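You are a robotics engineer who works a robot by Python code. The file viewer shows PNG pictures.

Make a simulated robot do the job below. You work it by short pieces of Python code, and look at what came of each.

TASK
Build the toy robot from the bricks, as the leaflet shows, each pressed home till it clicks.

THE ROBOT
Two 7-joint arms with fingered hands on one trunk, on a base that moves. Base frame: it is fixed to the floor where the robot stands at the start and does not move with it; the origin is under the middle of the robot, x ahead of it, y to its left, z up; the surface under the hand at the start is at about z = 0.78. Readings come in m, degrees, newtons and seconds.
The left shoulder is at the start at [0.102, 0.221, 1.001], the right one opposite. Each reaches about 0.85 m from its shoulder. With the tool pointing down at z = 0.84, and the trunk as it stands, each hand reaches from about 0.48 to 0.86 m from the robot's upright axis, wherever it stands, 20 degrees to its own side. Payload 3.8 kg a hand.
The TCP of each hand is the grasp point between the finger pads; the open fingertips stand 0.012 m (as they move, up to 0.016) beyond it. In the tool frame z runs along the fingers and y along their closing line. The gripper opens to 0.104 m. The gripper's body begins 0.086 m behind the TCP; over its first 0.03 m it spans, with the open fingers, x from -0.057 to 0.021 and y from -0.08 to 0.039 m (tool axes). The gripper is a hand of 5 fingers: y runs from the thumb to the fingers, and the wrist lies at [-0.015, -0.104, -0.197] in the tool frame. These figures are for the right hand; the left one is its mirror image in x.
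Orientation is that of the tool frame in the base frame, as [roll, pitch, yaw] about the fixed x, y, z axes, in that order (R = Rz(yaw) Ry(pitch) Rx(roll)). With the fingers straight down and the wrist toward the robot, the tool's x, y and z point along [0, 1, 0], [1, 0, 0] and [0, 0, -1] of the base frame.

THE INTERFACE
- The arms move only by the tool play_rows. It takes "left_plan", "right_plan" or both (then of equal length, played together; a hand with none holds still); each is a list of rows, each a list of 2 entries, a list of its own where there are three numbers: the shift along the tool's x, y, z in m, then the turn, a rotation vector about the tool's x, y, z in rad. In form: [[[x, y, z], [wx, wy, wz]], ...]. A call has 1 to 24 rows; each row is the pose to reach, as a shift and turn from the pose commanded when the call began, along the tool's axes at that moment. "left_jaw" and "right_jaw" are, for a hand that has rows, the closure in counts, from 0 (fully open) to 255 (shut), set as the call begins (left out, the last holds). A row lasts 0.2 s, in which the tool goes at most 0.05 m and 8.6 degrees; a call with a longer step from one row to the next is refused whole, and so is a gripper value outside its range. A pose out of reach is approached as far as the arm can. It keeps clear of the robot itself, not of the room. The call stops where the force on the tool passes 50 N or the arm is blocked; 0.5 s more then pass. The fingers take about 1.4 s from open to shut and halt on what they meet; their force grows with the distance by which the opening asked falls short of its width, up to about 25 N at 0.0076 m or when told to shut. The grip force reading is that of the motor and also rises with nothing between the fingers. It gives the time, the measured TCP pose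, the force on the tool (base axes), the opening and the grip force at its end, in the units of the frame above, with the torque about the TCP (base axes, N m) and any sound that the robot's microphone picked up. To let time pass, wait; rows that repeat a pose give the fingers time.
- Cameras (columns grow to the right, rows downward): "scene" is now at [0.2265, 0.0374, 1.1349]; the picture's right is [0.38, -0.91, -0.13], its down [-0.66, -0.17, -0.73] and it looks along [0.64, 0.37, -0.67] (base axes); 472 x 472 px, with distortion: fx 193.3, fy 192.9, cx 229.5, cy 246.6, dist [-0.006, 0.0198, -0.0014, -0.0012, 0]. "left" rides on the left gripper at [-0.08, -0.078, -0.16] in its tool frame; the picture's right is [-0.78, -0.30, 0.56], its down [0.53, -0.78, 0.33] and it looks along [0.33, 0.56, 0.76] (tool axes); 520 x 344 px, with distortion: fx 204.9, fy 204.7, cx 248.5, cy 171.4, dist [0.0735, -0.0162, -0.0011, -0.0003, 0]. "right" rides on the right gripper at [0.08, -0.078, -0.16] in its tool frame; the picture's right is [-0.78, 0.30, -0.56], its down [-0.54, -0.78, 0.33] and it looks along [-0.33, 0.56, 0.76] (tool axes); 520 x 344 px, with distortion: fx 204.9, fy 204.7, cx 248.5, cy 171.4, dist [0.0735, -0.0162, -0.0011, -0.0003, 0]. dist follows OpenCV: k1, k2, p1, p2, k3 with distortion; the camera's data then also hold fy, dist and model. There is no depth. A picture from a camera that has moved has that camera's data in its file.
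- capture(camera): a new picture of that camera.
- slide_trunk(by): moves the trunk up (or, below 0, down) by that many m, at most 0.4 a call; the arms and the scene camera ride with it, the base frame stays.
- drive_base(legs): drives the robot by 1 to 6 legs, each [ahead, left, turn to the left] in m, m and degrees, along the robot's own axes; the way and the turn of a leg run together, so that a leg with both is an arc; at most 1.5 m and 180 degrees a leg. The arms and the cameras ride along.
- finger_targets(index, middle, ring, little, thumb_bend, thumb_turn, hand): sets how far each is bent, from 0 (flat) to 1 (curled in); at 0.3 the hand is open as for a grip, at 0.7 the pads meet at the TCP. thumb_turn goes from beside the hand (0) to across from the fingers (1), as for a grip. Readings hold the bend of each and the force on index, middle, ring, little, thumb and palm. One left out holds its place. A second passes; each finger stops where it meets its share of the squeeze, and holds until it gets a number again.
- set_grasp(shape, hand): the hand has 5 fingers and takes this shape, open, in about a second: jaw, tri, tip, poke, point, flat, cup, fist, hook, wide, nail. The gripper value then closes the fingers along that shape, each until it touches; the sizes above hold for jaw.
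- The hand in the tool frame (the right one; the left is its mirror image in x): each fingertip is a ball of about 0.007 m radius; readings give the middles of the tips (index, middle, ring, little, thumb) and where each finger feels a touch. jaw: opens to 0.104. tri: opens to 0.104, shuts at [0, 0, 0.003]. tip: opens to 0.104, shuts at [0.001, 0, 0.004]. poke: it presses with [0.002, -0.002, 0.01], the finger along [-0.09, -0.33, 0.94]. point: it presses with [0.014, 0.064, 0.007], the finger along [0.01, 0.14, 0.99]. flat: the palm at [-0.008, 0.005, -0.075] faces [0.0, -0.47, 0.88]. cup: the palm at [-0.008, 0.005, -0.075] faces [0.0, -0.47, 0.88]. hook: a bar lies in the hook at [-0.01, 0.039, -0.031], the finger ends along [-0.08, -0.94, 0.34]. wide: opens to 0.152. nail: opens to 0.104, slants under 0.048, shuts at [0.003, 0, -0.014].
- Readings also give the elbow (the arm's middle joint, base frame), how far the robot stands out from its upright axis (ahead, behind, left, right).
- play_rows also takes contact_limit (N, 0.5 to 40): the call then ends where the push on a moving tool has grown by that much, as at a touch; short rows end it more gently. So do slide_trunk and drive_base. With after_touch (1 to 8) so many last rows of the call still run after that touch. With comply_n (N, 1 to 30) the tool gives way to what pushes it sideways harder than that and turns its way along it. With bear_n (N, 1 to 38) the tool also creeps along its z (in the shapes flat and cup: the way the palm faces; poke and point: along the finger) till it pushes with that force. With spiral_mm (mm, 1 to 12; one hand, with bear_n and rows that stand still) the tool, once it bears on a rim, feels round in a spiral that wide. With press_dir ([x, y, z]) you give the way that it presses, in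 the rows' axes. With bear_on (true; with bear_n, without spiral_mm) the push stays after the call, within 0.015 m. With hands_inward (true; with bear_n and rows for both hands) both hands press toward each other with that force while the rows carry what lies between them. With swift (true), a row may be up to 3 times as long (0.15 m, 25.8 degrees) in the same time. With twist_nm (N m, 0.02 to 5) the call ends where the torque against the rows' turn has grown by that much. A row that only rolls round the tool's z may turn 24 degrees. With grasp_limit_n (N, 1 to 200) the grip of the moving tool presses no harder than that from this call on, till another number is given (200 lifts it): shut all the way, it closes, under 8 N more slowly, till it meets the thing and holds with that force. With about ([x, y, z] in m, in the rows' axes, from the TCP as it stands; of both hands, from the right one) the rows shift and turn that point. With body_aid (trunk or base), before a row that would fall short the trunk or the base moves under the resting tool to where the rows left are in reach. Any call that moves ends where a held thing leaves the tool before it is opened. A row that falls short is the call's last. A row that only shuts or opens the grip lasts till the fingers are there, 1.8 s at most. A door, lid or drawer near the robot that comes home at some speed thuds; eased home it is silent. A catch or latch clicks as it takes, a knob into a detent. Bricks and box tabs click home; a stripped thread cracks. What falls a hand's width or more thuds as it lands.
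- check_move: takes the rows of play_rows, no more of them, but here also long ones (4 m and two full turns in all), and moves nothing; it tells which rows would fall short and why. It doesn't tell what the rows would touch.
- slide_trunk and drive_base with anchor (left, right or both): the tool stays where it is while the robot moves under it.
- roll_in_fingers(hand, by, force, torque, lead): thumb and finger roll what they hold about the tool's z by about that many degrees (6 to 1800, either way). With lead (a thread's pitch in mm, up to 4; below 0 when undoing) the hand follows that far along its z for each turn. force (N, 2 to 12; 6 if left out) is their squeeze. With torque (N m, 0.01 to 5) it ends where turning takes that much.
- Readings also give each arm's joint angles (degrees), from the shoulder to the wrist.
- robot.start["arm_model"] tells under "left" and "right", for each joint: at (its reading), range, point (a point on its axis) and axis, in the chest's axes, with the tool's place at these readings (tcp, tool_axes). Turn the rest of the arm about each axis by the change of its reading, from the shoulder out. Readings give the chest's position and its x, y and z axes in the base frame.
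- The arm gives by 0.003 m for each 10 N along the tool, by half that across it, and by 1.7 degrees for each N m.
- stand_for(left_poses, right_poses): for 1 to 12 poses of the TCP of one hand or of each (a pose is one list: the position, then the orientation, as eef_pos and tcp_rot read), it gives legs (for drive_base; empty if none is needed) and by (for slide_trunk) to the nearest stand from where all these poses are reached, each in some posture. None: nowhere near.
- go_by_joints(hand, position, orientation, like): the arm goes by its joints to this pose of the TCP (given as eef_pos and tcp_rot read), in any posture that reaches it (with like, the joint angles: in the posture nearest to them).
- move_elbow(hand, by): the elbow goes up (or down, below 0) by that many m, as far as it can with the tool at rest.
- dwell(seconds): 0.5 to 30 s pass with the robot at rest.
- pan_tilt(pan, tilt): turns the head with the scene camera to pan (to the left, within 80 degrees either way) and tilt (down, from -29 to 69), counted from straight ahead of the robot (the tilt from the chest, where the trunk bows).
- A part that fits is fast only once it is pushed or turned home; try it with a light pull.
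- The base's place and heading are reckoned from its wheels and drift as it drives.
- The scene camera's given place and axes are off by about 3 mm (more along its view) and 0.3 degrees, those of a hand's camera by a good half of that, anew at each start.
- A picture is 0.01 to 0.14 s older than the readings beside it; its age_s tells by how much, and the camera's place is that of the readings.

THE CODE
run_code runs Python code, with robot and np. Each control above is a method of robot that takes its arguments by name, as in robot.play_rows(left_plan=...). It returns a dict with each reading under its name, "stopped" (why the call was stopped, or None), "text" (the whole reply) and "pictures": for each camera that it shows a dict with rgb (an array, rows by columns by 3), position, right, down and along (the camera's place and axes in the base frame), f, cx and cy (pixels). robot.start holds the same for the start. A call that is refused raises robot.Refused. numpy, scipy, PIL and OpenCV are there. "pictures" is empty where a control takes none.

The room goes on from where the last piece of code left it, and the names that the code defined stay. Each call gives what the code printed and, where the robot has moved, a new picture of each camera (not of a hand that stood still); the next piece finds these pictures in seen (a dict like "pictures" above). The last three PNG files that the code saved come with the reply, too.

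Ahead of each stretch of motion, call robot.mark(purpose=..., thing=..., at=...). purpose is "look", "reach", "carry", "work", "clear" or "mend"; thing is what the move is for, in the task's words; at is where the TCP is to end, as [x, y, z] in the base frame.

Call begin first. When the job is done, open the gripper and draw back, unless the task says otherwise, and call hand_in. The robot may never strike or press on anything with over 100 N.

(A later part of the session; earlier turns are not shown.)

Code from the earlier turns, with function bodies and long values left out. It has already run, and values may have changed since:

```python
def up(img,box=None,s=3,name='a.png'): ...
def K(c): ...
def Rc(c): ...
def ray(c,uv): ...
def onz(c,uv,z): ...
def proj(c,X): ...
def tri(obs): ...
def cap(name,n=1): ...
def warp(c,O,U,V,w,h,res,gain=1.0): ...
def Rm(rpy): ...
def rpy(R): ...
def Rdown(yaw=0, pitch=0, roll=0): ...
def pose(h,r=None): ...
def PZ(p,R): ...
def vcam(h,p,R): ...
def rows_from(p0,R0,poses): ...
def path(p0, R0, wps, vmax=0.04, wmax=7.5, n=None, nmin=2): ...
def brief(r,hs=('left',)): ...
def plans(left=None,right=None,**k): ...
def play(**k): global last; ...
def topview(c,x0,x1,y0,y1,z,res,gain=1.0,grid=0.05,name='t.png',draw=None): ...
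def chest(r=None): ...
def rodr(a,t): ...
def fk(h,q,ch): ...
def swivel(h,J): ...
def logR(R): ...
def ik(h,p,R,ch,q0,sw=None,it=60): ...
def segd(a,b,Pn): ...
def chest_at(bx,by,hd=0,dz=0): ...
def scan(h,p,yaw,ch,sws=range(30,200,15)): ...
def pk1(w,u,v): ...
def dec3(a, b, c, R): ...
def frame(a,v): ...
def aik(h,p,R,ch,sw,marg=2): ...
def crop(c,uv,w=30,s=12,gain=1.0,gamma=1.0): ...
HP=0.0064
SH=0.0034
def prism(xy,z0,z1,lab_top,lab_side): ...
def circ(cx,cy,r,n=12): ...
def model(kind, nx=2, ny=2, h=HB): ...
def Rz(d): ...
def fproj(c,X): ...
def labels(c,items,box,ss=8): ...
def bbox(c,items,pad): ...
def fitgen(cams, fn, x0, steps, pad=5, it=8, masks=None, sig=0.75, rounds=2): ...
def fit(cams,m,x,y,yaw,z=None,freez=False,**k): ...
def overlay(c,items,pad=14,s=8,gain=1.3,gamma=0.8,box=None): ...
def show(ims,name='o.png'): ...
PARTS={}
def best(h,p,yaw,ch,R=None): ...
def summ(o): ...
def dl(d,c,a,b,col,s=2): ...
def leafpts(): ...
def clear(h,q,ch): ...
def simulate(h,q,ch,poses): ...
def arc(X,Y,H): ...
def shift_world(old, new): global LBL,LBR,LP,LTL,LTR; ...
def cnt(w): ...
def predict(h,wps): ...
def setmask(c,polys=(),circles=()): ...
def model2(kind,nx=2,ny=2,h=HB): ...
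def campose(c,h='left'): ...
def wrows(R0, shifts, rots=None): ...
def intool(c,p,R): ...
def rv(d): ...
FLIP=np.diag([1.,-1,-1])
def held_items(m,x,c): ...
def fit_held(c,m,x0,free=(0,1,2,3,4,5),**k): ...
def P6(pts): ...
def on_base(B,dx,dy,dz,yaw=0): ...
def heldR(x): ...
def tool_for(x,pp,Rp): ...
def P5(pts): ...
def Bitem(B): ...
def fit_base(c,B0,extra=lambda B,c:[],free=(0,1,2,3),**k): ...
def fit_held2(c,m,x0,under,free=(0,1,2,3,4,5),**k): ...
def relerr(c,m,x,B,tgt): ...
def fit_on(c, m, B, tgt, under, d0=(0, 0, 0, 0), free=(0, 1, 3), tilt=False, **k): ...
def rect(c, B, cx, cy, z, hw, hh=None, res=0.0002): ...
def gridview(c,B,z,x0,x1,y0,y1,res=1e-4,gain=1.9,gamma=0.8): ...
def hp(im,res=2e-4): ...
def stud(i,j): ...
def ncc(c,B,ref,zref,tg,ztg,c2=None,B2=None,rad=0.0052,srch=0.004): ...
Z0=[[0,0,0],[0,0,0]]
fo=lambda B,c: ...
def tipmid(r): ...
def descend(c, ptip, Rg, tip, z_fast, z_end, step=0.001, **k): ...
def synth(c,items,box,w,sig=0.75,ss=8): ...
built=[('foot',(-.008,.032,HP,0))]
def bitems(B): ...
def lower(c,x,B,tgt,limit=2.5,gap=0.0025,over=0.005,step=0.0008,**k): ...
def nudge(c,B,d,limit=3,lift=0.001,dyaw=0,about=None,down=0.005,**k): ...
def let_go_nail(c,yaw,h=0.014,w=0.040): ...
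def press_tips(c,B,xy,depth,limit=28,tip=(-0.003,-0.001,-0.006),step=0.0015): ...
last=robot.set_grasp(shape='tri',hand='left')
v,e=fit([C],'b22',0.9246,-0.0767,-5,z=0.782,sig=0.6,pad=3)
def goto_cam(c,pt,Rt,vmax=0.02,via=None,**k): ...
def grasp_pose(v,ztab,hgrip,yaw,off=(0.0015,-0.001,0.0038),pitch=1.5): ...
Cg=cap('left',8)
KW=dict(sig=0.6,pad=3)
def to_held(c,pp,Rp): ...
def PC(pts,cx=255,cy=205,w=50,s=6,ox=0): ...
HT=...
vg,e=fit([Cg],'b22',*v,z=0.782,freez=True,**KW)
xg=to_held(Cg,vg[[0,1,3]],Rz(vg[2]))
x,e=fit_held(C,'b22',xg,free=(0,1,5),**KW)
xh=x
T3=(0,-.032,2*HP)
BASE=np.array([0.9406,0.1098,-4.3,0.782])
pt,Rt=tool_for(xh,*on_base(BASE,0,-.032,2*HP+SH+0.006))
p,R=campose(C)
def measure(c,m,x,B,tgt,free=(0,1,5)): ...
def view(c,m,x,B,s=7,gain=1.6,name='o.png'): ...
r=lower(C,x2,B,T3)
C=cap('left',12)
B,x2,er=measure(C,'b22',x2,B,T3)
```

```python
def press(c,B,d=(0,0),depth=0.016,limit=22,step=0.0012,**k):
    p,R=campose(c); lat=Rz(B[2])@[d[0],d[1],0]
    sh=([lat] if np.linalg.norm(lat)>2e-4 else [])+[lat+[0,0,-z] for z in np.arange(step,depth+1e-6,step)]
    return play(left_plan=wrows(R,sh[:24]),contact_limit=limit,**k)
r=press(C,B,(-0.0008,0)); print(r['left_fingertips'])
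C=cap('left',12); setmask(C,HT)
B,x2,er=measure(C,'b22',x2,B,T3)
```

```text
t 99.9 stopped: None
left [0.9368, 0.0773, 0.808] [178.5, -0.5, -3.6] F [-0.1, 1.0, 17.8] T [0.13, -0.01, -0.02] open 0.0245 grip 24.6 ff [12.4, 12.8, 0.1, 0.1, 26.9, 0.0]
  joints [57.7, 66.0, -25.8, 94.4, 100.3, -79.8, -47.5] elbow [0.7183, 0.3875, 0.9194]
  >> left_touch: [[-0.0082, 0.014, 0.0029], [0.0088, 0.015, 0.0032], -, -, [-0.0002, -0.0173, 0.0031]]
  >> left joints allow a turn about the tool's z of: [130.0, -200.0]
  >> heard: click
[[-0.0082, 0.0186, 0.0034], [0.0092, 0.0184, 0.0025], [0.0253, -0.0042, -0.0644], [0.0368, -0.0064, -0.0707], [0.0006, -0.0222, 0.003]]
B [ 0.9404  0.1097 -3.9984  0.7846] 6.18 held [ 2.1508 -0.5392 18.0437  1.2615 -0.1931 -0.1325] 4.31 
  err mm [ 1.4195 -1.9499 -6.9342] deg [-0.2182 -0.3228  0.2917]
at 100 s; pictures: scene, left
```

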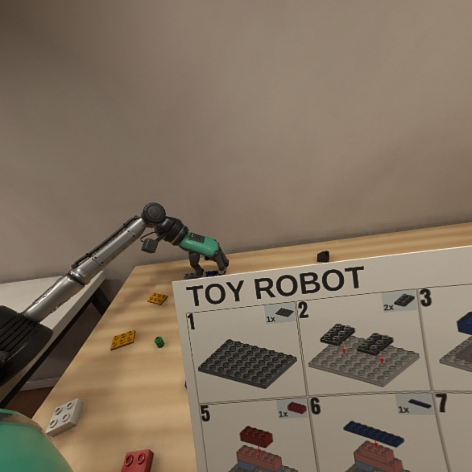

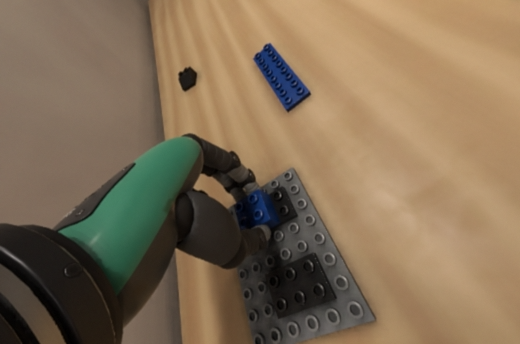

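```python
built.append(('b22',(0,-.032,2*HP,0)))
print({n:v.round(4).tolist() for n,(m,v) in PARTS.items()})
LT3=[('b1',[.683,.102,.797],-95),('r6',[.551,.173,.797],-91),('r6hi',[.551,.173,.85],-91),('r4',[.548,.323,.797],30),('r4hi',[.548,.323,.85],30),('plL',[.943,.142,.81],-4),('pl0',[.94,.11,.84],-4),('top',[.94,.11,.90],-4),('p8',[.84,-.081,.774],-3),('y1s',[.905,.236,.774],-26),('y2s',[.788,.285,.774],14),('wh',[.655,.318,.797],-74),('wh2',[.655,.318,.797],16),('pl-94',[.935,.06,.86],-94)]
print(' '*18+''.join('%-8s'%t[0] for t in LT3))
for bx in (0.08,0.12,0.16,0.2):
  for by in (-0.1,-0.03,0.04,0.11):
    for hd in (0,-12,-25):
        ch=chest_at(bx,by,hd); res=[summ(best('left',p,y,ch)) for n,p,y in LT3]
        if sum('--' in s for s in res[:8])<=2: print('%.2f %5.2f %4d  '%(bx,by,hd),''.join(res))
```

```text
{'foot1': [1.0109, 0.3171, -73.9418], 'foot2': [0.9191, -0.3451, 32.642], 'blue1': [0.6836, 0.1026, -5.9573], 'blue2': [0.9267, -0.0809, -6.7232], 'r6': [0.5514, 0.1736, -90.906], 'r4': [0.5495, 0.323, 29.7446], 'p8': [0.8414, -0.0834, -3.3339], 'yel1': [0.905, 0.236, 63.9151], 'yel2': [0.7888, 0.2849, -76.3954], 'white': [0.6557, 0.3172, 15.645], 'green': [0.7645, 0.1909, 31.6669], 'base': [0.9425, 0.1095, -4.1722], 'slope': [0.9697, -0.254, 243.8199]}
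                  b1      r6      r6hi    r4      r4hi    plL     pl0     top     p8      y1s     y2s     wh      wh2     pl-94   
0.08 -0.10  -12    77@ 60  55@ 60  49@ 60 130@ 60 143@ 60  75@120  81@100  74@110   4@ 60    --   147@ 60 225@ 60 122@ 50    --   
0.08 -0.10  -25    77@ 60  55@ 60  49@ 60    --      --   112@100 104@ 90 105@110  19@ 60 117@ 60 147@ 60 209@ 60 122@ 60    --   
0.08 -0.03  -12    77@ 60  55@ 60  49@ 60 130@ 60 143@ 60 110@ 90 102@ 90  94@100   9@ 60 169@ 60 147@ 60 225@ 60 122@ 60    --   
0.08 -0.03  -25    77@ 60  55@ 60  49@ 60    --      --   122@ 60 111@ 60 119@ 70  31@ 60 179@ 60 147@ 60 215@ 60 122@ 60    --   
0.08  0.04  -25    77@ 60  55@ 70  49@ 50    --      --   156@ 60 137@ 60 130@ 60  35@ 60 198@ 60 147@ 60 225@ 70 122@ 60    --   
0.08  0.11  -25    77@ 60  55@ 60  49@ 60    --      --   167@ 60 144@ 60 139@ 60  30@ 60 198@ 60 147@ 60 225@ 50 122@ 50    --   
0.12 -0.10    0    77@ 60  55@ 60  49@ 60 130@ 70 143@ 50  80@110  84@100    --     4@ 60    --   147@ 60 225@ 60 122@ 60    --   
0.12 -0.10  -12    77@ 60  55@ 50  49@ 50 130@ 60 143@ 60 115@ 70 117@ 80 113@ 80  26@ 60 153@ 60 147@ 60 211@ 60 122@ 60    --   
0.12 -0.10  -25    77@ 60  55@ 60  49@ 60    --      --   122@ 70 115@ 70 114@ 70  38@ 60 147@ 60 147@ 70 174@ 60 122@ 60    --   
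0.12 -0.03    0    77@ 60  55@ 60  49@ 60    --   143@ 60 110@100  99@ 90    --     6@ 60 184@ 60 147@ 60 225@ 60 122@ 60    --   
0.12 -0.03  -12    77@ 60  55@ 60  49@ 60    --      --   141@ 60 127@ 60 124@ 60  34@ 60 198@ 60 147@ 60 225@ 60 122@ 50    --   
0.12 -0.03  -25    77@ 60  55@ 60  49@ 60    --      --   150@ 60 138@ 60 134@ 60  51@ 50 182@ 60 147@ 50 182@ 60 122@ 60    --   
0.12  0.04  -12    77@ 60  55@ 60  49@ 60    --      --   167@ 60 142@ 60 135@ 60  34@ 60 198@ 60 147@ 60 225@ 60 122@ 60    --   
0.12  0.04  -25    77@ 60  55@ 60  49@ 60    --      --   167@ 60 148@ 60 148@ 60  56@ 60 198@ 60 147@ 60 205@ 60 122@ 60    --   
0.12  0.11  -12    77@ 60  55@ 60  49@ 60    --      --   167@ 60 146@ 60 140@ 60  21@ 60 198@ 60 147@ 60 225@ 60 122@ 60    --   
0.12  0.11  -25    77@ 60  55@ 50  49@ 60    --      --   167@ 60 148@ 60 155@ 60  55@ 60 198@ 60 147@ 60 225@ 60    --      --   
0.16 -0.10    0    77@ 60  55@ 60  49@ 60    --   143@ 60 115@ 60 117@ 70 115@ 70  28@ 60 171@ 60 147@ 60 217@ 60 122@ 60    --   
0.16 -0.10  -12    77@ 60  55@ 60  49@ 60    --      --   131@ 60 121@ 60 118@ 60  46@ 60 176@ 60 147@ 60 176@ 50 122@ 60    --   
0.16 -0.10  -25    77@ 50  55@ 80  49@ 60    --      --   124@ 60 120@ 60 119@ 60  54@ 60 140@ 60 140@ 60 140@ 60    --      --   
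0.16 -0.03    0    77@ 60  55@ 60  49@ 60    --      --   150@ 60 134@ 60 127@ 60  33@ 60 198@ 60 147@ 60 225@ 60 122@ 60    --   
0.16 -0.03  -12    77@ 60  55@ 70  49@ 50    --      --   167@ 60 148@ 60 142@ 60  55@ 50 192@ 60 147@ 60 192@ 50 122@ 60    --   
0.16 -0.03  -25    77@ 60  55@ 60  49@ 60    --      --   148@ 60 148@ 60 147@ 60  63@ 60 148@ 60 147@ 60 148@ 60 122@ 90  62@ 90 
0.16  0.04    0    77@ 60  55@ 60  49@ 60    --      --   167@ 60 142@ 60 136@ 60  29@ 60 198@ 60 147@ 60 225@ 60 122@ 60    --   
0.16  0.04  -12    77@ 60  55@ 60  49@ 60    --      --   167@ 60 148@ 60 153@ 60  56@ 60 198@ 60 147@ 60 223@ 50 122@ 50    --   
0.16  0.11    0    77@ 60  55@ 60  49@ 60    --      --   167@ 60 142@ 60 135@ 60    --   198@ 60 147@ 60 225@ 60 122@ 60    --   
0.16  0.11  -12    77@ 60  55@ 60  49@ 60    --      --   167@ 60 148@ 60 155@ 60  49@ 60 198@ 60 147@ 60 225@ 60    --      --   
0.20 -0.10    0    77@ 60  55@ 60  49@ 60    --      --   144@ 60 132@ 60 129@ 60  48@ 50 183@ 60 147@ 60 183@ 60 122@ 50    --   
0.20 -0.10  -12    77@ 60  55@ 60  49@ 60    --      --   138@ 60 134@ 60 134@ 60  63@ 50 142@ 60 142@ 60 142@ 60 122@ 60  35@ 90 
0.20 -0.03    0    77@ 60  55@ 60  49@ 60    --      --   167@ 60 148@ 60 145@ 60  54@ 60 198@ 60 147@ 60 205@ 60 122@ 60    --   
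0.20  0.04    0    77@ 60  55@ 60  49@ 60    --      --   167@ 60 148@ 60 155@ 60  53@ 60 198@ 60 147@ 60 225@ 60 122@ 60    --   
0.20  0.11    0    77@ 60  55@ 60  49@ 60    --      --   167@ 60 148@ 60 155@ 60  41@ 60 198@ 60 147@ 60 225@ 60 122@ 60    --
at 100 s; pictures: none, as the robot has not moved
```

```python
def elb(p,yaw,ch,R=None):
    R=Rdown(yaw) if R is None else R
    for sw in (60,70,50,80,90,100):
        q=aik('left',np.array(p),R,ch,sw,0)
        if q: return q[0].round().astype(int).tolist()
for st in ((.12,-.10,-12),(.12,-.13,-12),(.13,-.15,-10),(.14,-.17,-10),(.11,-.15,-16)):
    ch=chest_at(*st); print(st,'r4',elb([.549,.323,.797],30,ch),'plL',elb([.943,.142,.81],-4,ch),summ(best('left',[.943,.142,.81],-4,ch)),'pl0',elb([.94,.11,.86],-4,ch),summ(best('left',[.94,.11,.86],-4,ch)),'b1',elb([.683,.102,.797],-95,ch),'r6',elb([.551,.173,.797],-91,ch))
def ride_check(X,Y,H,q,qr=None):
    leg=arc(X,Y,H); x,y,h=last['robot x, y, heading']; cp,cR=chest(); loc=Rz(-h)@(cp-[x,y,0]); Rl=Rz(-h)@cR; P_=np.array([x,y,0.]); o=[]
    for i in range(20):
        hh=h+leg[2]*(i+.5)/20; P_=P_+Rz(hh)@[leg[0]/20,leg[1]/20,0]; ch=(P_+Rz(hh)@loc,Rz(hh)@Rl)
        o.append(np.r_[clear('left',q,ch),clear('right',last['right_joint angles'],ch).min()])
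    p,T,J,A=fk('left',q,ch); print('leg',np.round(leg,3),'gaps',(np.min(o,0)*1000).round(),'hand ends',p,rpy(T)[2]-90); return leg
q,ok=ik('left',np.array([0.937,0.10,0.86]),Rdown(-94),chest(),last['left_joint angles'])
ride_check(.125,-.135,-12,q)
```

```text
(0.12, -0.1, -12) r4 [-32, 38, 68, 141, 49, -87, 38] plL [90, 43, -50, 54, 55, -67, 12] 115@ 70  pl0 [96, 41, -53, 56, 55, -72, 16] 114@ 80  b1 [50, 62, -16, 97, 101, -94, -61] r6 [-10, 58, 45, 122, 106, -98, -61]
(0.12, -0.13, -12) r4 [-33, 38, 71, 136, 51, -85, 34] plL [91, 45, -50, 52, 57, -66, 8] 113@ 90  pl0 [96, 43, -52, 55, 57, -71, 13] 105@ 90  b1 [47, 63, -12, 95, 102, -96, -65] r6 [-12, 58, 49, 118, 107, -100, -65]
(0.13, -0.15, -10) r4 [-32, 39, 71, 134, 53, -84, 31] plL [91, 44, -50, 52, 58, -66, 7] 111@100  pl0 [96, 43, -52, 55, 58, -71, 11] 101@ 90  b1 [48, 63, -12, 95, 103, -97, -66] r6 [-11, 58, 48, 117, 107, -102, -67]
(0.14, -0.17, -10) r4 [-34, 37, 74, 132, 55, -82, 27] plL [88, 47, -48, 55, 59, -66, 6] 109@110  pl0 [94, 46, -50, 58, 59, -72, 10]  99@ 90  b1 [42, 64, -6, 95, 103, -98, -68] r6 [-15, 57, 53, 116, 108, -104, -70]
(0.11, -0.15, -16) r4 [-35, 34, 76, 132, 54, -83, 29] plL [89, 51, -47, 51, 60, -65, 5] 103@110  pl0 [95, 50, -50, 54, 59, -71, 9]  95@ 90  b1 [35, 66, 3, 93, 103, -98, -68] r6 [-20, 55, 59, 115, 108, -103, -70]
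leg [-0.086 -0.255 18.   ] gaps [ 88. 133. 163. 197. 123.  71.  45.  74. 162.] hand ends [0.7275 0.0854 0.86  ] -76.45645508499263
at 100 s; pictures: none, as the robot has not moved
```

```python
pc=np.array([0.9373,0.0762,0.7976]); Rcm=Rdown(-93.9,1.0)
robot.mark(purpose='clear',thing='first blue leg brick',at=[0.94,0.12,0.865])
ps=[(pc+[0,0,0.004],Rcm),(pc+[0,0,0.009],Rcm)]+path(pc+[0,0,0.009],Rcm,[(np.array([0.938,0.08,0.845]),Rcm),(np.array([0.94,0.12,0.868]),Rdown(-100,1))],vmax=0.025)
r=play(left_plan=rows_from(pc,Rcm,ps),left_jaw=cnt(0.050))
C=cap('left',8); setmask(C,[[(0,120),(200,125),(255,150),(262,190),(240,215),(285,245),(285,285),(0,344)]])
B,e=fit_base(C,BASE,lambda B,c:bitems(B),**KW); print(B,e); view(C,None,None,B)
for m,t in built: print(m,fit_on(C,m,B,t,[Bitem(B)]+[i for i,b in zip(bitems(B),built) if b[1]!=t and b[1][2]<=t[2]],**KW)[0]*[1000,1000,1000,1,1,1])
leg=ride_check(.125,-.135,-12,last['left_joint angles'])
```

```text
t 101.7 stopped: None
left [0.9391, 0.1209, 0.8684] [178.7, -0.3, -9.8] F [-0.8, 0.0, -0.4] T [-0.05, 0.0, 0.0] open 0.0503 grip 0.0 ff [0.1, 0.1, 0.0, 0.0, 0.1, 0.0]
  joints [63.7, 68.1, -22.1, 89.8, 106.0, -92.5, -53.5] elbow [0.7162, 0.3921, 0.936]
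  >> left joints allow a turn about the tool's z of: [110.0, -130.0]
[ 0.9407  0.1095 -3.8265  0.7821] 4.592391100509248
foot [-0.0085 -0.0223  0.      0.2379  0.      0.    ]
foot [-0.072  -0.0919  0.      0.2284  0.      0.    ]
b22 [-0.0794  0.3559  0.      0.2609  0.      0.    ]
leg [-0.086 -0.255 18.   ] gaps [ 87. 132. 162. 200. 147.  81.  79.  77. 161.] hand ends [0.7232 0.1058 0.8692] -82.22217855505797
at 102 s; pictures: scene, left, o.png
```

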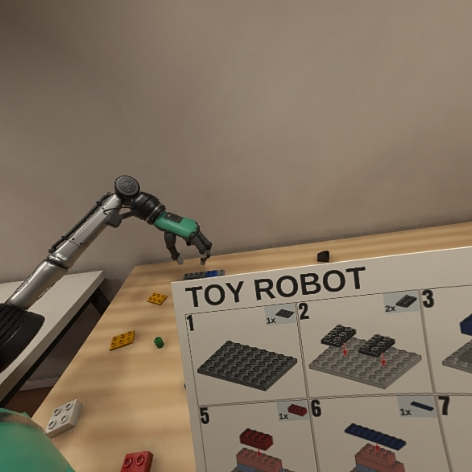

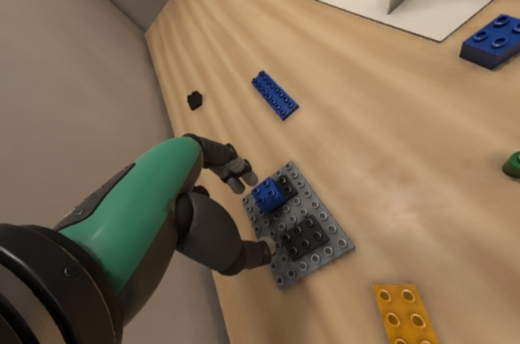

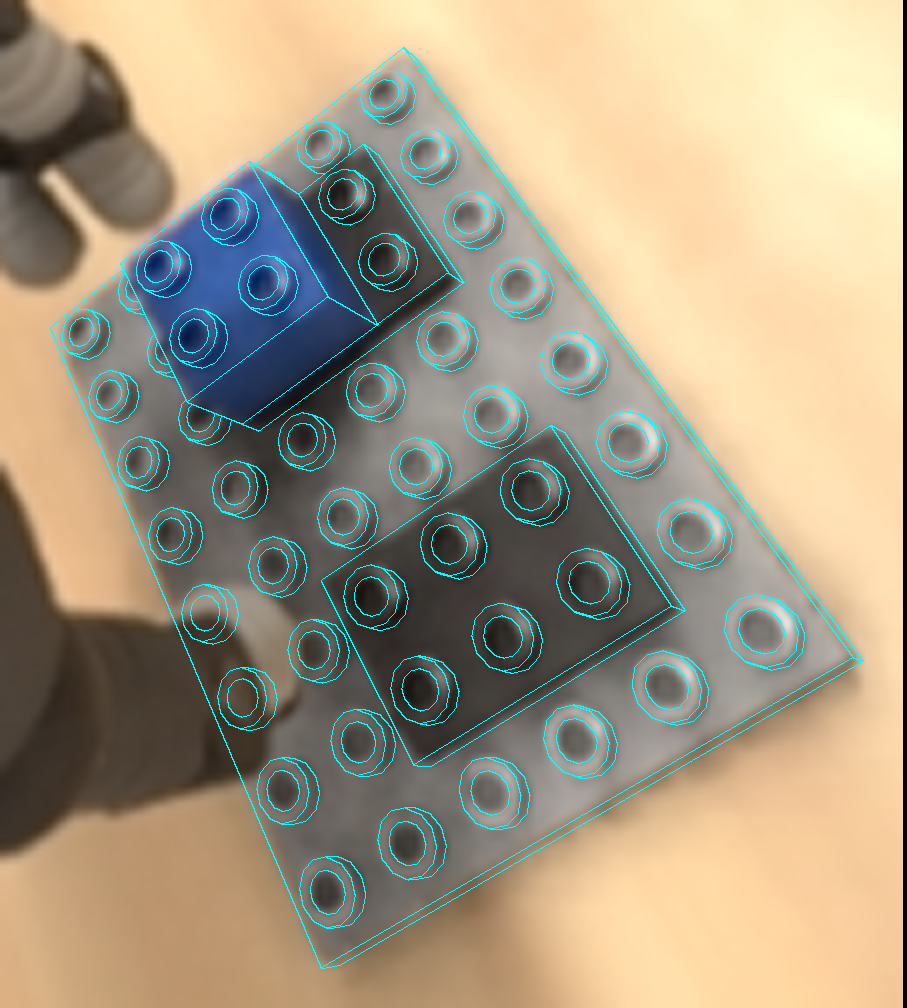

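```python
BASE=B.copy(); PARTS['base']=('base',B[:3].copy())
robot.mark(purpose='reach',thing='second blue leg brick',at=[0.684,0.103,0.797])
last=robot.drive_base(legs=[leg]); brief(last); print(last['robot x, y, heading'])
C=cap('left',8); HOPEN=[[(0,120),(200,125),(255,150),(262,190),(240,215),(285,245),(285,285),(0,344)]]; setmask(C,HOPEN); up(C['rgb'],None,2.5,'l.png')
S7=cap('scene',4)
for n in ('blue1','r6','green','p8'):
    m,v=PARTS[n]; uv=fproj(C,np.array([[v[0],v[1],.79]]))[0]; print(n,uv)
```

```text
t 103.9 stopped: None
left [0.7187, 0.1124, 0.8672] [178.7, -0.2, 8.4] F [0.0, 0.4, -0.6] T [-0.03, -0.02, 0.05] open 0.0503 grip 0.1 ff [0.0, 0.1, 0.0, 0.1, 0.0, 0.0]
  joints [63.7, 68.1, -22.1, 89.8, 105.9, -92.5, -53.5] elbow [0.4242, 0.2993, 0.9377]
[0.1212, -0.1357, -11.6]
blue1 [313.878  206.3114]
r6 [540.0451 237.9593]
green [271.7576 308.9232]
p8 [205.8441 146.0551]
at 104 s; pictures: scene, right, left, l.png
```

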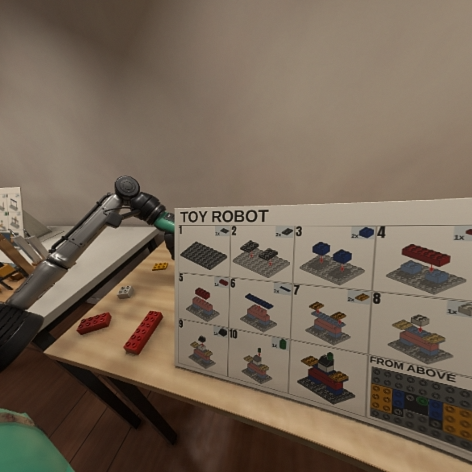

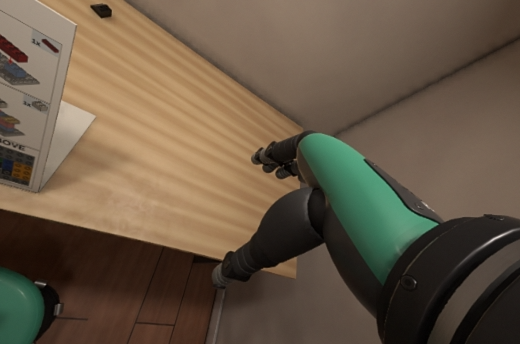

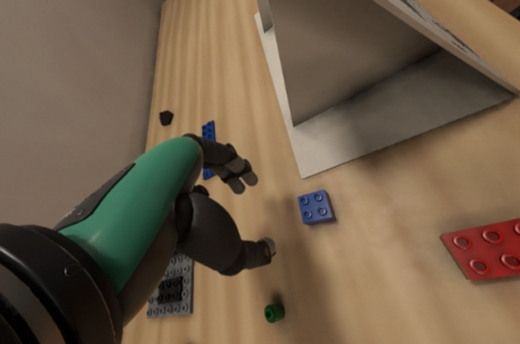

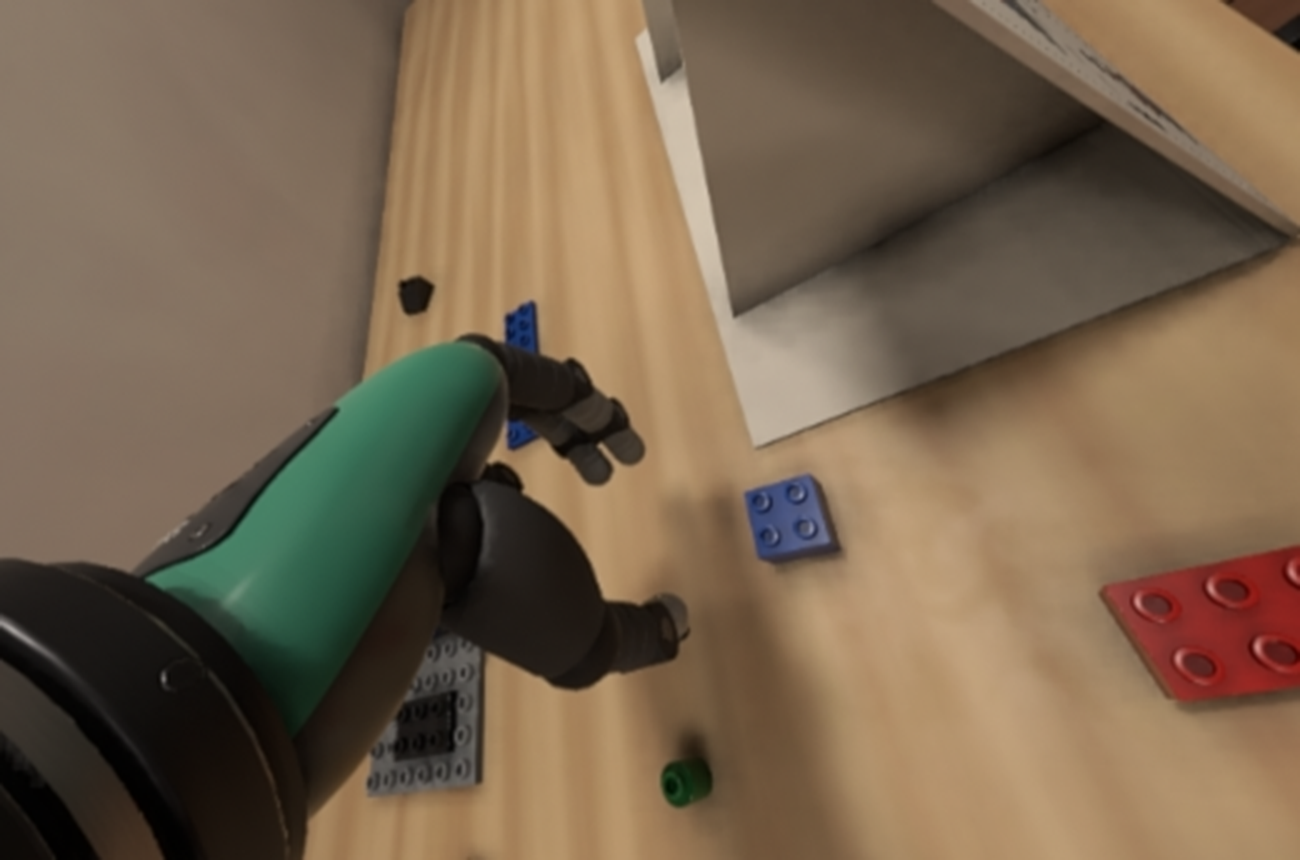

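```python
new={}
for n in ('blue1','green','r6'):
    m,v=PARTS[n]; w,e=fit([C],m,*v[:3],z=0.782,pad=5,sig=1.0); w,e=fit([C],m,*w,z=0.782,**KW); new[n]=w; print(n,w,w-v[:3],round(e,1))
Bn,e=fit_base(C,BASE,lambda B,c:bitems(B),free=(0,1,2),sig=0.8,pad=3); print(Bn,Bn-BASE,e)
print('sheet corner',onz(C,(302.3,178.5),0.785),'strut',onz(C,(293.5,126.5),0.785),'board foot',onz(C,(518,95),0.785))
v=new['blue1']; pt,Rt=grasp_pose(v,0.782,0.012,v[2]-90); predict('left',[(pt+[0,0,0.03],Rt),(pt,Rt)])
show([overlay(C,[('b22',np.array([v[0],v[1],.782]),Rz(v[2]))],14,10),overlay(C,[Bitem(Bn)]+bitems(Bn),6,7)])
```

```text
blue1 [ 0.6818  0.1052 -5.5041] [-0.0018  0.0027  0.4532] 6.2
green [ 0.7605  0.1935 51.0538] [-0.0039  0.0026 19.3869] 4.8
r6 [  0.5505   0.1755 -90.556 ] [-0.0009  0.0019  0.3501] 5.4
[ 0.9388  0.1131 -3.2479  0.7821] [-0.0019  0.0036  0.5787  0.    ] 4.21238468679227
sheet corner [[0.6864 0.0618 0.785 ]] strut [[ 0.6733 -0.0211  0.785 ]] board foot [[0.4978 0.0699 0.785 ]]
ok True min gaps [208. 211. 237. 206. 138.  66.  85.  61.] q end [ 50.  71. -21.  95. 111. -89. -69.] swivel 71
at 104 s; pictures: o.png
```

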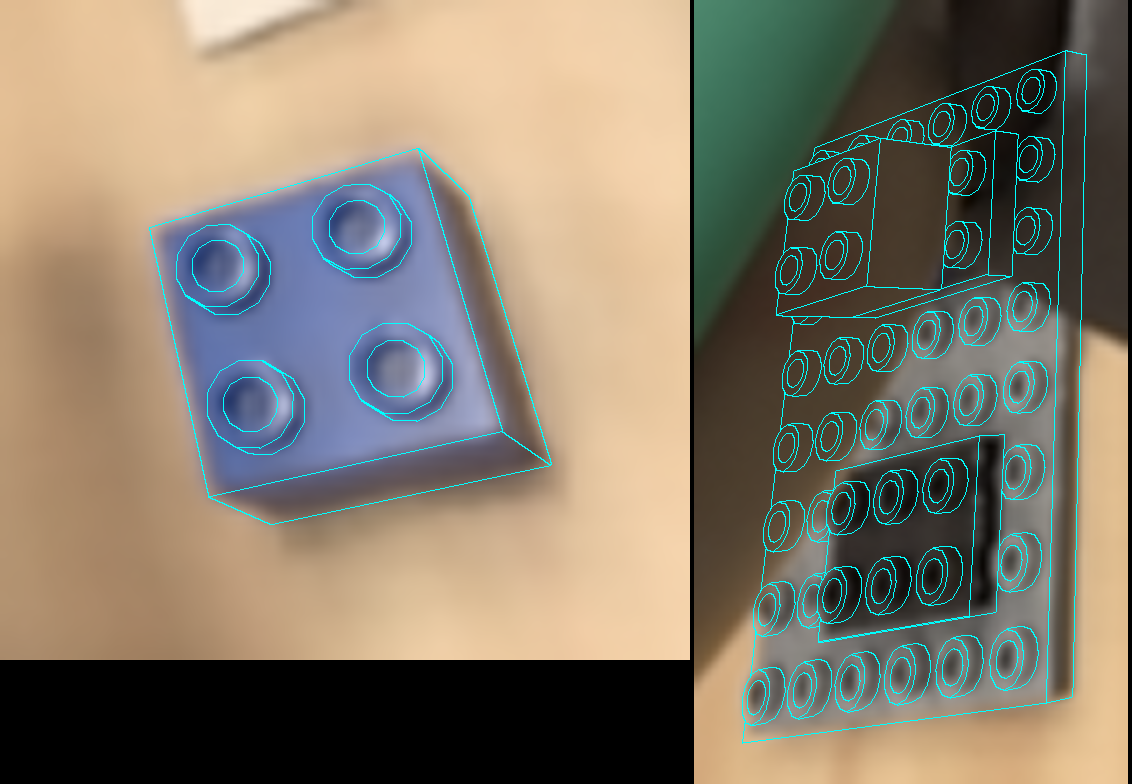

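```python
new['base']=Bn[:3]; shift_world([PARTS[n][1][:3] for n in new],[new[n] for n in new])
for n in new: PARTS[n]=(PARTS[n][0],new[n])
BASE=Bn.copy()
r=goto_cam(C,pt,Rt,vmax=0.018,via=[(pt+[0.002,0,0.028],Rt)]); print(r['left_fingertips'])
Cg=cap('left',8); setmask(Cg,[[(0,120),(200,125),(258,165),(258,186),(232,198),(225,215),(245,238),(275,232),(285,285),(0,344)]])
vg,e=fit([Cg],'b22',*v,z=0.782,freez=True,**KW); xg=to_held(Cg,vg[[0,1,3]],Rz(vg[2])); print(vg,e,xg)
assert abs(xg[0]-0.001)<0.004 and abs(xg[1]+0.001)<0.005
r=play(left_plan=[Z0],left_jaw=255); print(r['left_fingertips'])
C=cap('left',10); setmask(C,HT); show([crop(Cg,(255,205),50,6,1.6,0.8),crop(C,(255,205),50,6,1.6,0.8)])
x,e=fit_held(C,'b22',xg,free=(0,1,5),**KW); print(x,e); print(fit_held(C,'b22',x,**KW))
```

```text
shift [-0.0021  0.0027] 0.2665037274778244
t 105.6 stopped: None
left [0.6803, 0.1035, 0.7981] [178.6, 0.0, -5.5] F [0.5, 0.3, 0.2] T [0.02, -0.02, 0.03] open 0.0503 grip 0.0 ff [0.0, 0.0, 0.0, 0.1, 0.0, 0.1]
  joints [49.8, 71.1, -20.6, 94.8, 110.8, -89.3, -68.4] elbow [0.4006, 0.3105, 0.9283]
  >> left joints allow a turn about the tool's z of: [120.0, -70.0]
[[-0.0092, 0.0326, 0.0038], [0.0083, 0.0318, 0.0045], [0.0247, -0.007, -0.0549], [0.0356, -0.0089, -0.0622], [-0.0004, -0.0325, 0.0029]]
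[ 0.6836  0.1036 -5.5953  0.7782] 3.1537257907884304 [ 0.0022 -0.0006  0.0203  1.3293 -0.0206  0.0698]
t 107.1 stopped: None
left [0.6804, 0.1036, 0.7983] [178.7, 0.0, -5.5] F [0.4, 0.8, 0.9] T [-0.01, 0.02, -0.03] open 0.027 grip 24.7 ff [7.7, 7.1, 0.0, 0.0, 14.9, 0.1]
  joints [49.8, 71.1, -20.6, 94.8, 110.7, -89.3, -68.4] elbow [0.4006, 0.3105, 0.9283]
  >> left_mean force: [-0.14, -0.05, -0.18]
  >> left_touch: [[-0.0098, 0.0161, 0.0041], [0.009, 0.0167, 0.0037], -, -, [-0.0004, -0.0157, 0.0029]]
  >> right_mean force: [0.02, -0.09, 0.13]
  >> left joints allow a turn about the tool's z of: [120.0, -70.0]
[[-0.0086, 0.0206, 0.0044], [0.0084, 0.0195, 0.0038], [0.025, -0.007, -0.0569], [0.0363, -0.0079, -0.0625], [0.0004, -0.0215, 0.0033]]
[ 0.002   0.0005  0.0203  1.3293 -0.0206 -0.0684] 2.756036915874458
(array([ 0.0012, -0.0003,  0.0191,  2.0365, -0.9055, -0.0501]), np.float64(2.7533636891165716))
at 107 s; pictures: scene, left, o.png
```

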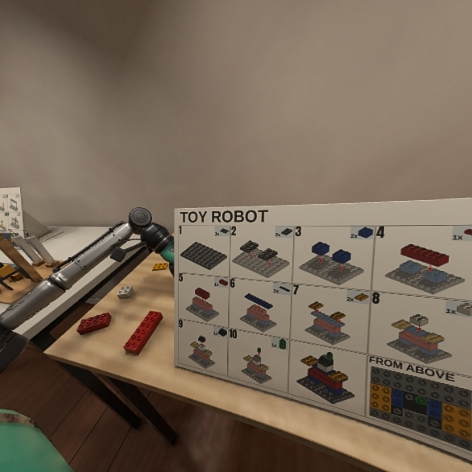

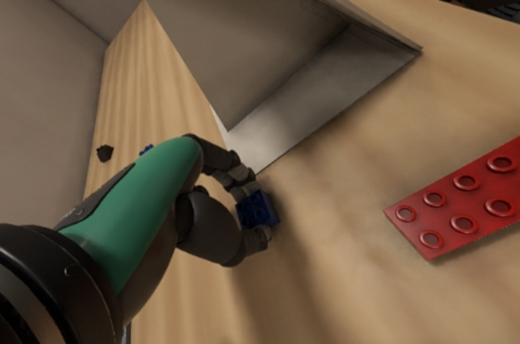

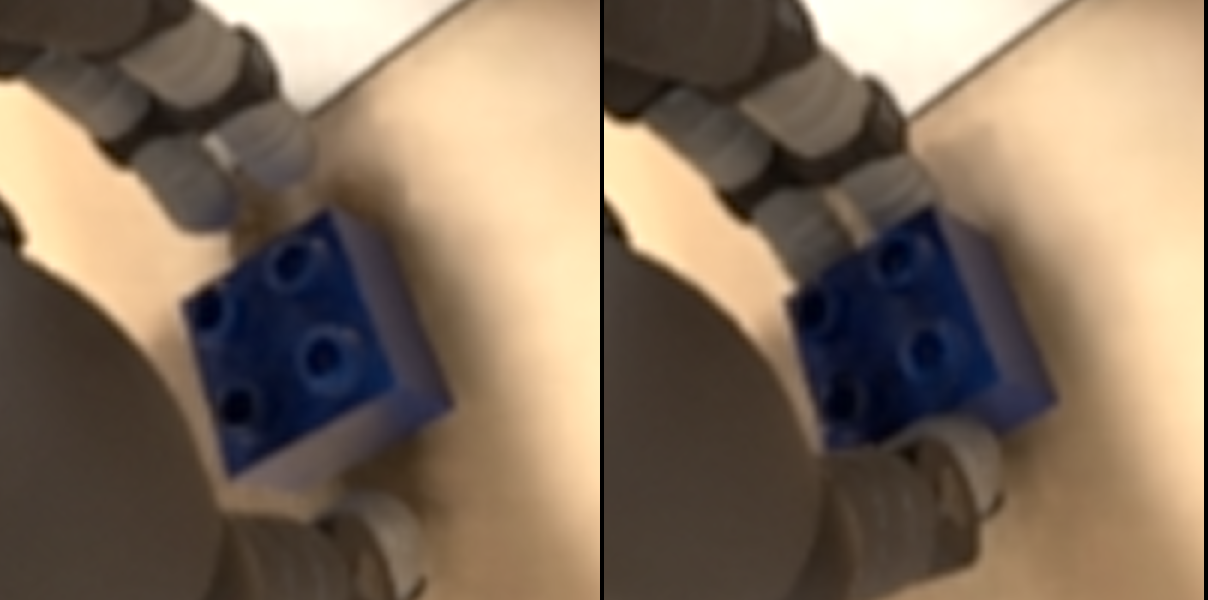

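```python
xh,e=fit_held(C,'b22',[0.001,-0.0007,0.0175,1.3,0,0],free=(0,1,5),**KW); print(xh)
T4=(0,.032,2*HP,90)
pt,Rt=tool_for(xh,*on_base(BASE,0,.032,2*HP+SH+0.006,90)); print(pt,rpy(Rt))
p,R=campose(C)
via=[(p+[0.008,0.002,0.035],R),(np.array([0.80,0.135,0.86]),Rdown(-62,1.3)),(pt+[-0.02,0,0.03],Rdown(-10,1.3)),(pt+[0,0,0.009],Rt)]
predict('left',via+[(pt,Rt)])
robot.mark(purpose='carry',thing='second blue leg brick',at=list(pt-[0,0,0.008]))
r=goto_cam(C,pt,Rt,vmax=0.035,via=via); print(r['left_fingertips'],clear('left',r['left_joint angles'],chest()))
C=cap('left',12); setmask(C,HT); print(campose(C)[0])
B,x2,er=measure(C,'b22',xh,BASE,T4); view(C,'b22',x2,B)
```

```text
[ 0.0006 -0.001   0.0175  1.3     0.      0.4099]
[0.9412 0.1445 0.8219] [178.7     0.     87.162]
ok True min gaps [207. 161. 139.  78. 118.  75.  80.  70.] q end [ 86.  44. -40.  56.  51. -69.   8.] swivel 53
t 111.9 stopped: None
left [0.9406, 0.1462, 0.8208] [178.5, 0.3, 87.2] F [-0.1, 0.0, 0.4] T [0.02, 0.03, 0.02] open 0.0238 grip 24.8 ff [13.4, 11.0, 0.1, 0.1, 24.5, 0.0]
  joints [84.6, 44.2, -38.1, 56.3, 50.4, -68.6, 8.1] elbow [0.5117, 0.2053, 0.9344]
  >> left_touch: [[-0.0088, 0.0152, 0.0035], [0.0088, 0.015, 0.003], -, -, [0.0002, -0.0156, 0.0025]]
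  >> left joints allow a turn about the tool's z of: [30.0, -70.0]
[[-0.0086, 0.0206, 0.0044], [0.0088, 0.0203, 0.0031], [0.0243, -0.0036, -0.0657], [0.0366, -0.0047, -0.0706], [0.0004, -0.0215, 0.0033]] [0.2089 0.1635 0.1412 0.0804 0.1199 0.1594 0.1747 0.2592]
[0.9407 0.1448 0.8216]
B [ 0.9385  0.1102 -3.4314  0.7829] 3.72 held [ 1.014  -0.8482 17.5     1.3     0.      0.8162] 3.17 
  err mm [-0.2578  3.546   8.4555] deg [-0.2583  0.3624 -0.2303]
at 112 s; pictures: scene, left, o.png
```

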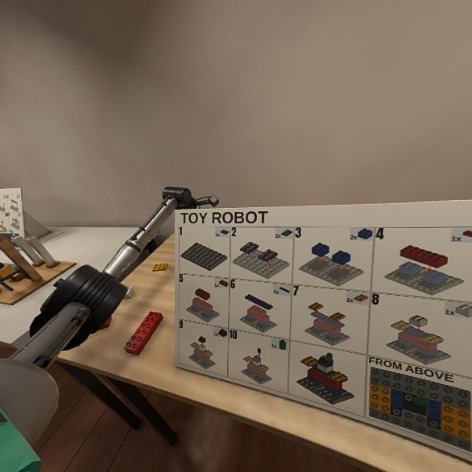

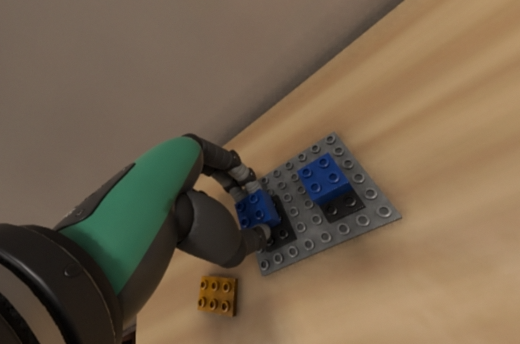

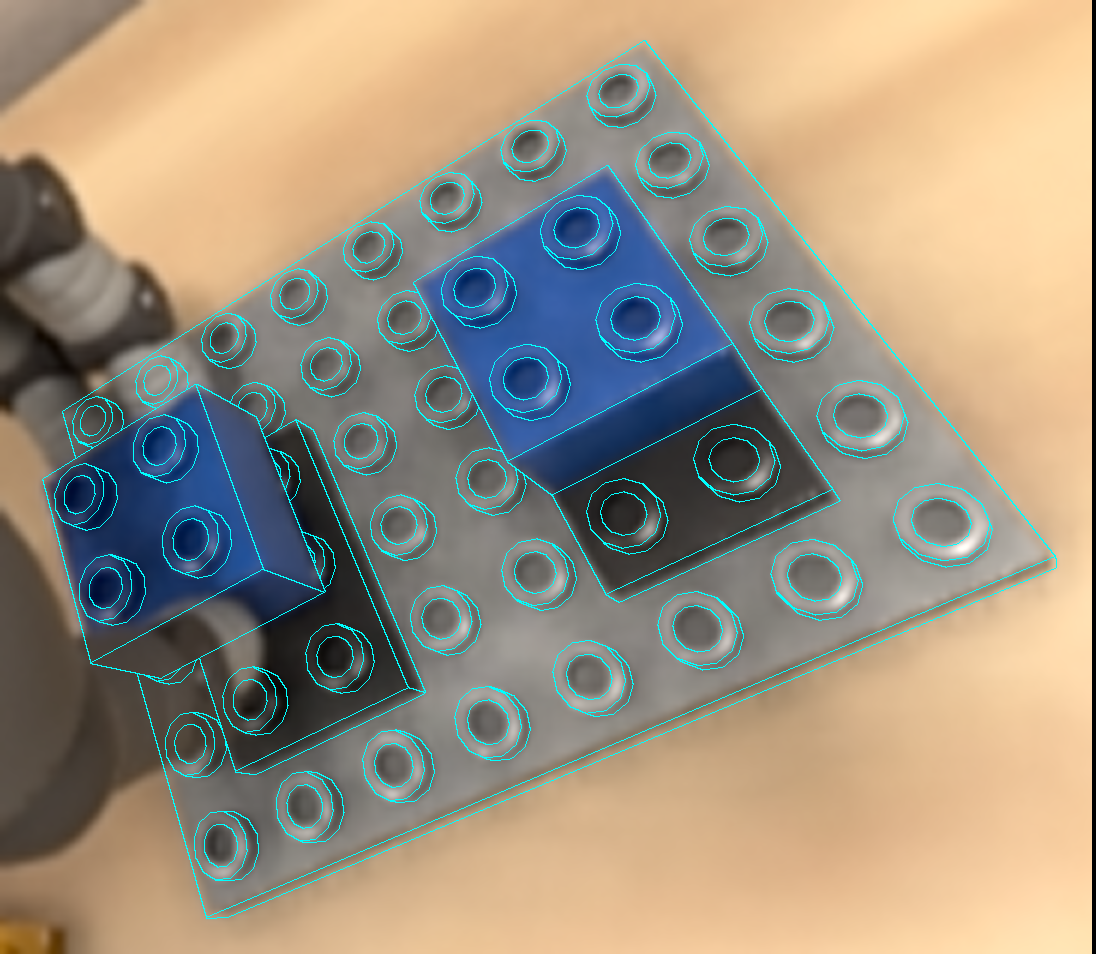

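```python
robot.mark(purpose='work',thing='second blue leg brick',at=[0.941,0.142,0.811])
r=lower(C,x2,B,T4); C=cap('left',12); setmask(C,HT)
B,x2,er=measure(C,'b22',x2,B,T4)
d,e,it=fit_on(C,'b22',B,T4,[Bitem(B)]+bitems(B),(0,0,0.003,0),**KW); print('at 3 mm',d*[1000,1000,1000,1,1,1],e)
```

```text
t 114.6 stopped: stopped in row 10 (left hand): the force on the tool changed by as much as was asked; the commanded pose now lies on the row's line, as far along as the tool got
left [0.938, 0.1406, 0.814] [178.7, -0.3, 87.7] F [-0.2, -0.4, 0.6] T [0.02, 0.0, -0.01] open 0.0237 grip 24.9 ff [12.7, 11.3, 0.0, 0.0, 23.9, 0.0]
  joints [84.0, 43.9, -38.5, 57.1, 49.2, -68.5, 9.7] elbow [0.5127, 0.2058, 0.9333]
  >> left_touch: [[-0.009, 0.0151, 0.0024], [0.0094, 0.0149, 0.0032], -, -, [0.0006, -0.0165, 0.0028]]
  >> left joints allow a turn about the tool's z of: [30.0, -70.0]
  >> stopped in row 10 (left hand): the force on the tool changed by as much as was asked; the commanded pose now lies on the row's line, as far along as the tool got
B [ 0.9372  0.1127 -3.4566  0.7826] 3.81 held [ 1.7982 -1.354  17.5     1.3     0.      2.1071] 2.97 
  err mm [-0.9379 -1.1631  3.2611] deg [-0.0507 -0.3675 -0.979 ]
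at 3 mm [-0.8099 -1.1739  3.     -1.0446  0.      0.    ] 2.893307652859659
at 115 s; pictures: scene, left
```

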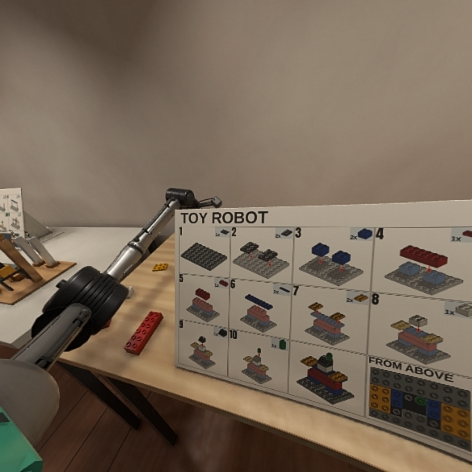

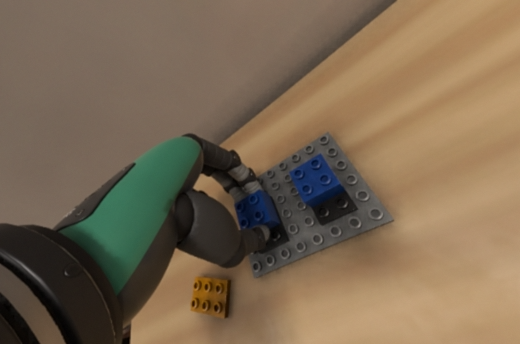

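```python
def press(c,B,d=(0,0),dyaw=0,depth=0.016,limit=22,step=0.0012,**k):
    p,R=campose(c); lat=Rz(B[2])@[d[0],d[1],0]
    sh=([lat,lat] if np.linalg.norm(lat)>4e-4 else [])+[lat+[0,0,-z] for z in np.arange(step,depth+1e-6,step)]; sh=sh[:24]
    r=play(left_plan=wrows(R,sh,[[0,0,np.radians(dyaw)]]*len(sh)),contact_limit=limit,**k); return r
p_before=pose('left')
r=press(C,B,(0.0008,0.0010),0.7); print(r['left_fingertips'])
C=cap('left',12); setmask(C,HT)
B,x2,er=measure(C,'b22',x2,B,T4)
```

```text
t 117.8 stopped: None
left [0.9398, 0.1439, 0.8092] [178.1, -0.1, 88.1] F [-0.9, 1.0, 15.6] T [-0.03, 0.13, 0.0] open 0.0244 grip 25.0 ff [13.4, 13.0, 0.0, 0.1, 30.2, 0.1]
  joints [83.1, 43.8, -38.3, 56.8, 48.8, -67.3, 10.0] elbow [0.5136, 0.2033, 0.9279]
  >> left_touch: [[-0.0078, 0.014, 0.0034], [0.0096, 0.0156, 0.0031], -, -, [0.0008, -0.018, 0.0039]]
  >> left joints allow a turn about the tool's z of: [40.0, -70.0]
[[-0.008, 0.0185, 0.0027], [0.0088, 0.0203, 0.0031], [0.0243, -0.0036, -0.0657], [0.0366, -0.0047, -0.0706], [0.0015, -0.0215, 0.0024]]
B [ 0.9375  0.1127 -2.8709  0.7821] 3.72 held [ 2.6253 -0.6849 17.5     1.3     0.      1.2452] 2.69 
  err mm [ 0.919   0.7767 -1.4864] deg [-0.6822 -0.1748 -0.317 ]
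at 118 s; pictures: scene, left
```

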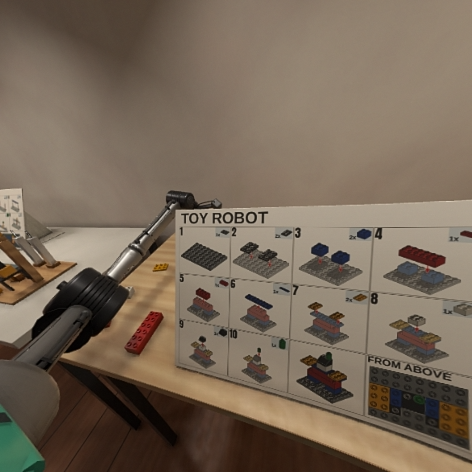

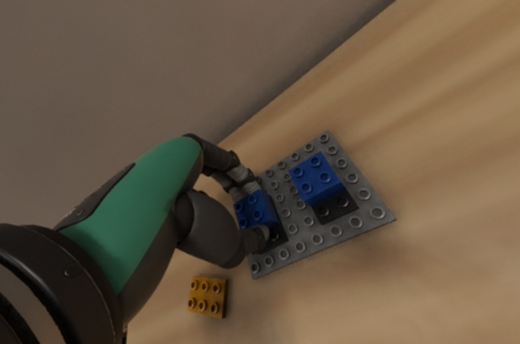

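```python
r=press(C,B,depth=0.006,limit=10); print(r['left_fingertips'])
C=cap('left',12); setmask(C,HT)
B,x2,er=measure(C,'b22',x2,B,T4)
```

```text
t 119.0 stopped: None
left [0.9394, 0.1442, 0.809] [178.0, 0.0, 88.2] F [0.7, 3.3, 22.5] T [-0.04, 0.29, 0.0] open 0.024 grip 24.6 ff [13.2, 14.1, 0.0, 0.0, 34.6, 0.0]
  joints [83.0, 43.7, -38.2, 56.6, 48.8, -67.2, 10.0] elbow [0.5164, 0.2035, 0.9288]
  >> left_touch: [[-0.0087, 0.0152, 0.0038], [0.01, 0.0163, 0.0026], -, -, [0.0002, -0.0176, 0.0059]]
  >> left joints allow a turn about the tool's z of: [40.0, -70.0]
[[-0.009, 0.0201, 0.0031], [0.0088, 0.0203, 0.0031], [0.0243, -0.0036, -0.0657], [0.0366, -0.0047, -0.0706], [0.0011, -0.0199, 0.0016]]
B [ 0.9374  0.1128 -2.8493  0.782 ] 3.87 held [ 2.3768 -0.1815 17.5     1.3     0.      1.5074] 2.92 
  err mm [ 1.145   0.7792 -1.6685] deg [-0.759  -0.0663 -0.5052]
at 119 s; pictures: scene
```

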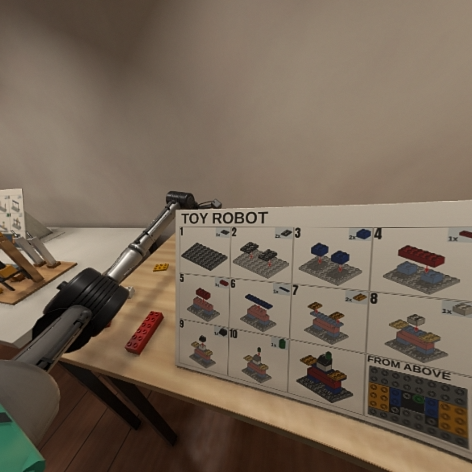

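```python
p,R=campose(C)
robot.mark(purpose='mend',thing='second blue leg brick',at=[0.940,0.143,0.813])
r=play(left_plan=wrows(R,[[0,0,z/1000] for z in (6,12,16)]))
r=play(left_plan=wrows(R,[[0,0,z/1000] for z in (1,5,8)]),left_jaw=cnt(0.038))
C=cap('left',8); setmask(C,HT); 
B,e=fit_base(C,B,lambda B,c:bitems(B)+[('b22',*on_base(B,0,.032,2*HP+0.002))],**KW)
d,e,it=fit_on(C,'b22',B,T4,[Bitem(B)]+bitems(B),(0,0,0.002,0),**KW); print(B,'at 2 mm',d*[1000,1000,1000,1,1,1],e, to_held(C,it[0][1],it[0][2]))
show([overlay(C,[Bitem(B)]+bitems(B)+it,box=(215,150,345,280),s=8,gain=1.6)])
```

```text
t 119.8 stopped: None
left [0.9396, 0.1444, 0.8096] [178.7, -0.3, 88.3] F [-0.5, 0.2, 2.1] T [0.03, -0.01, -0.02] open 0.0238 grip 24.6 ff [12.1, 12.4, 0.0, 0.0, 25.0, 0.0]
  joints [83.5, 43.7, -38.2, 56.9, 48.5, -68.3, 10.2] elbow [0.5133, 0.2018, 0.932]
  >> left_touch: [[-0.0093, 0.0146, 0.0042], [0.009, 0.0162, 0.003], -, -, [0.0014, -0.0157, 0.0028]]
  >> left joints allow a turn about the tool's z of: [40.0, -70.0]
  >> heard: click
t 121.8 stopped: None
left [0.9387, 0.1423, 0.8159] [178.8, -0.3, 88.2] F [0.8, 0.0, -0.3] T [-0.04, 0.01, 0.06] open 0.0391 grip 0.1 ff [0.0, 0.0, 0.0, 0.0, 0.1, 0.1]
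  joints [84.1, 43.6, -38.2, 57.1, 48.4, -69.1, 10.2] elbow [0.5116, 0.2023, 0.9341]
  >> left joints allow a turn about the tool's z of: [40.0, -70.0]
[ 0.9384  0.1103 -2.9439  0.7813] at 2 mm [-0.9208 -1.2331  2.     -0.1309  0.      0.    ] 2.8819494293447563 [ 0.0006 -0.0021  0.0204  1.3711 -0.3828  1.1499]
at 122 s; pictures: scene, right, left, o.png
```

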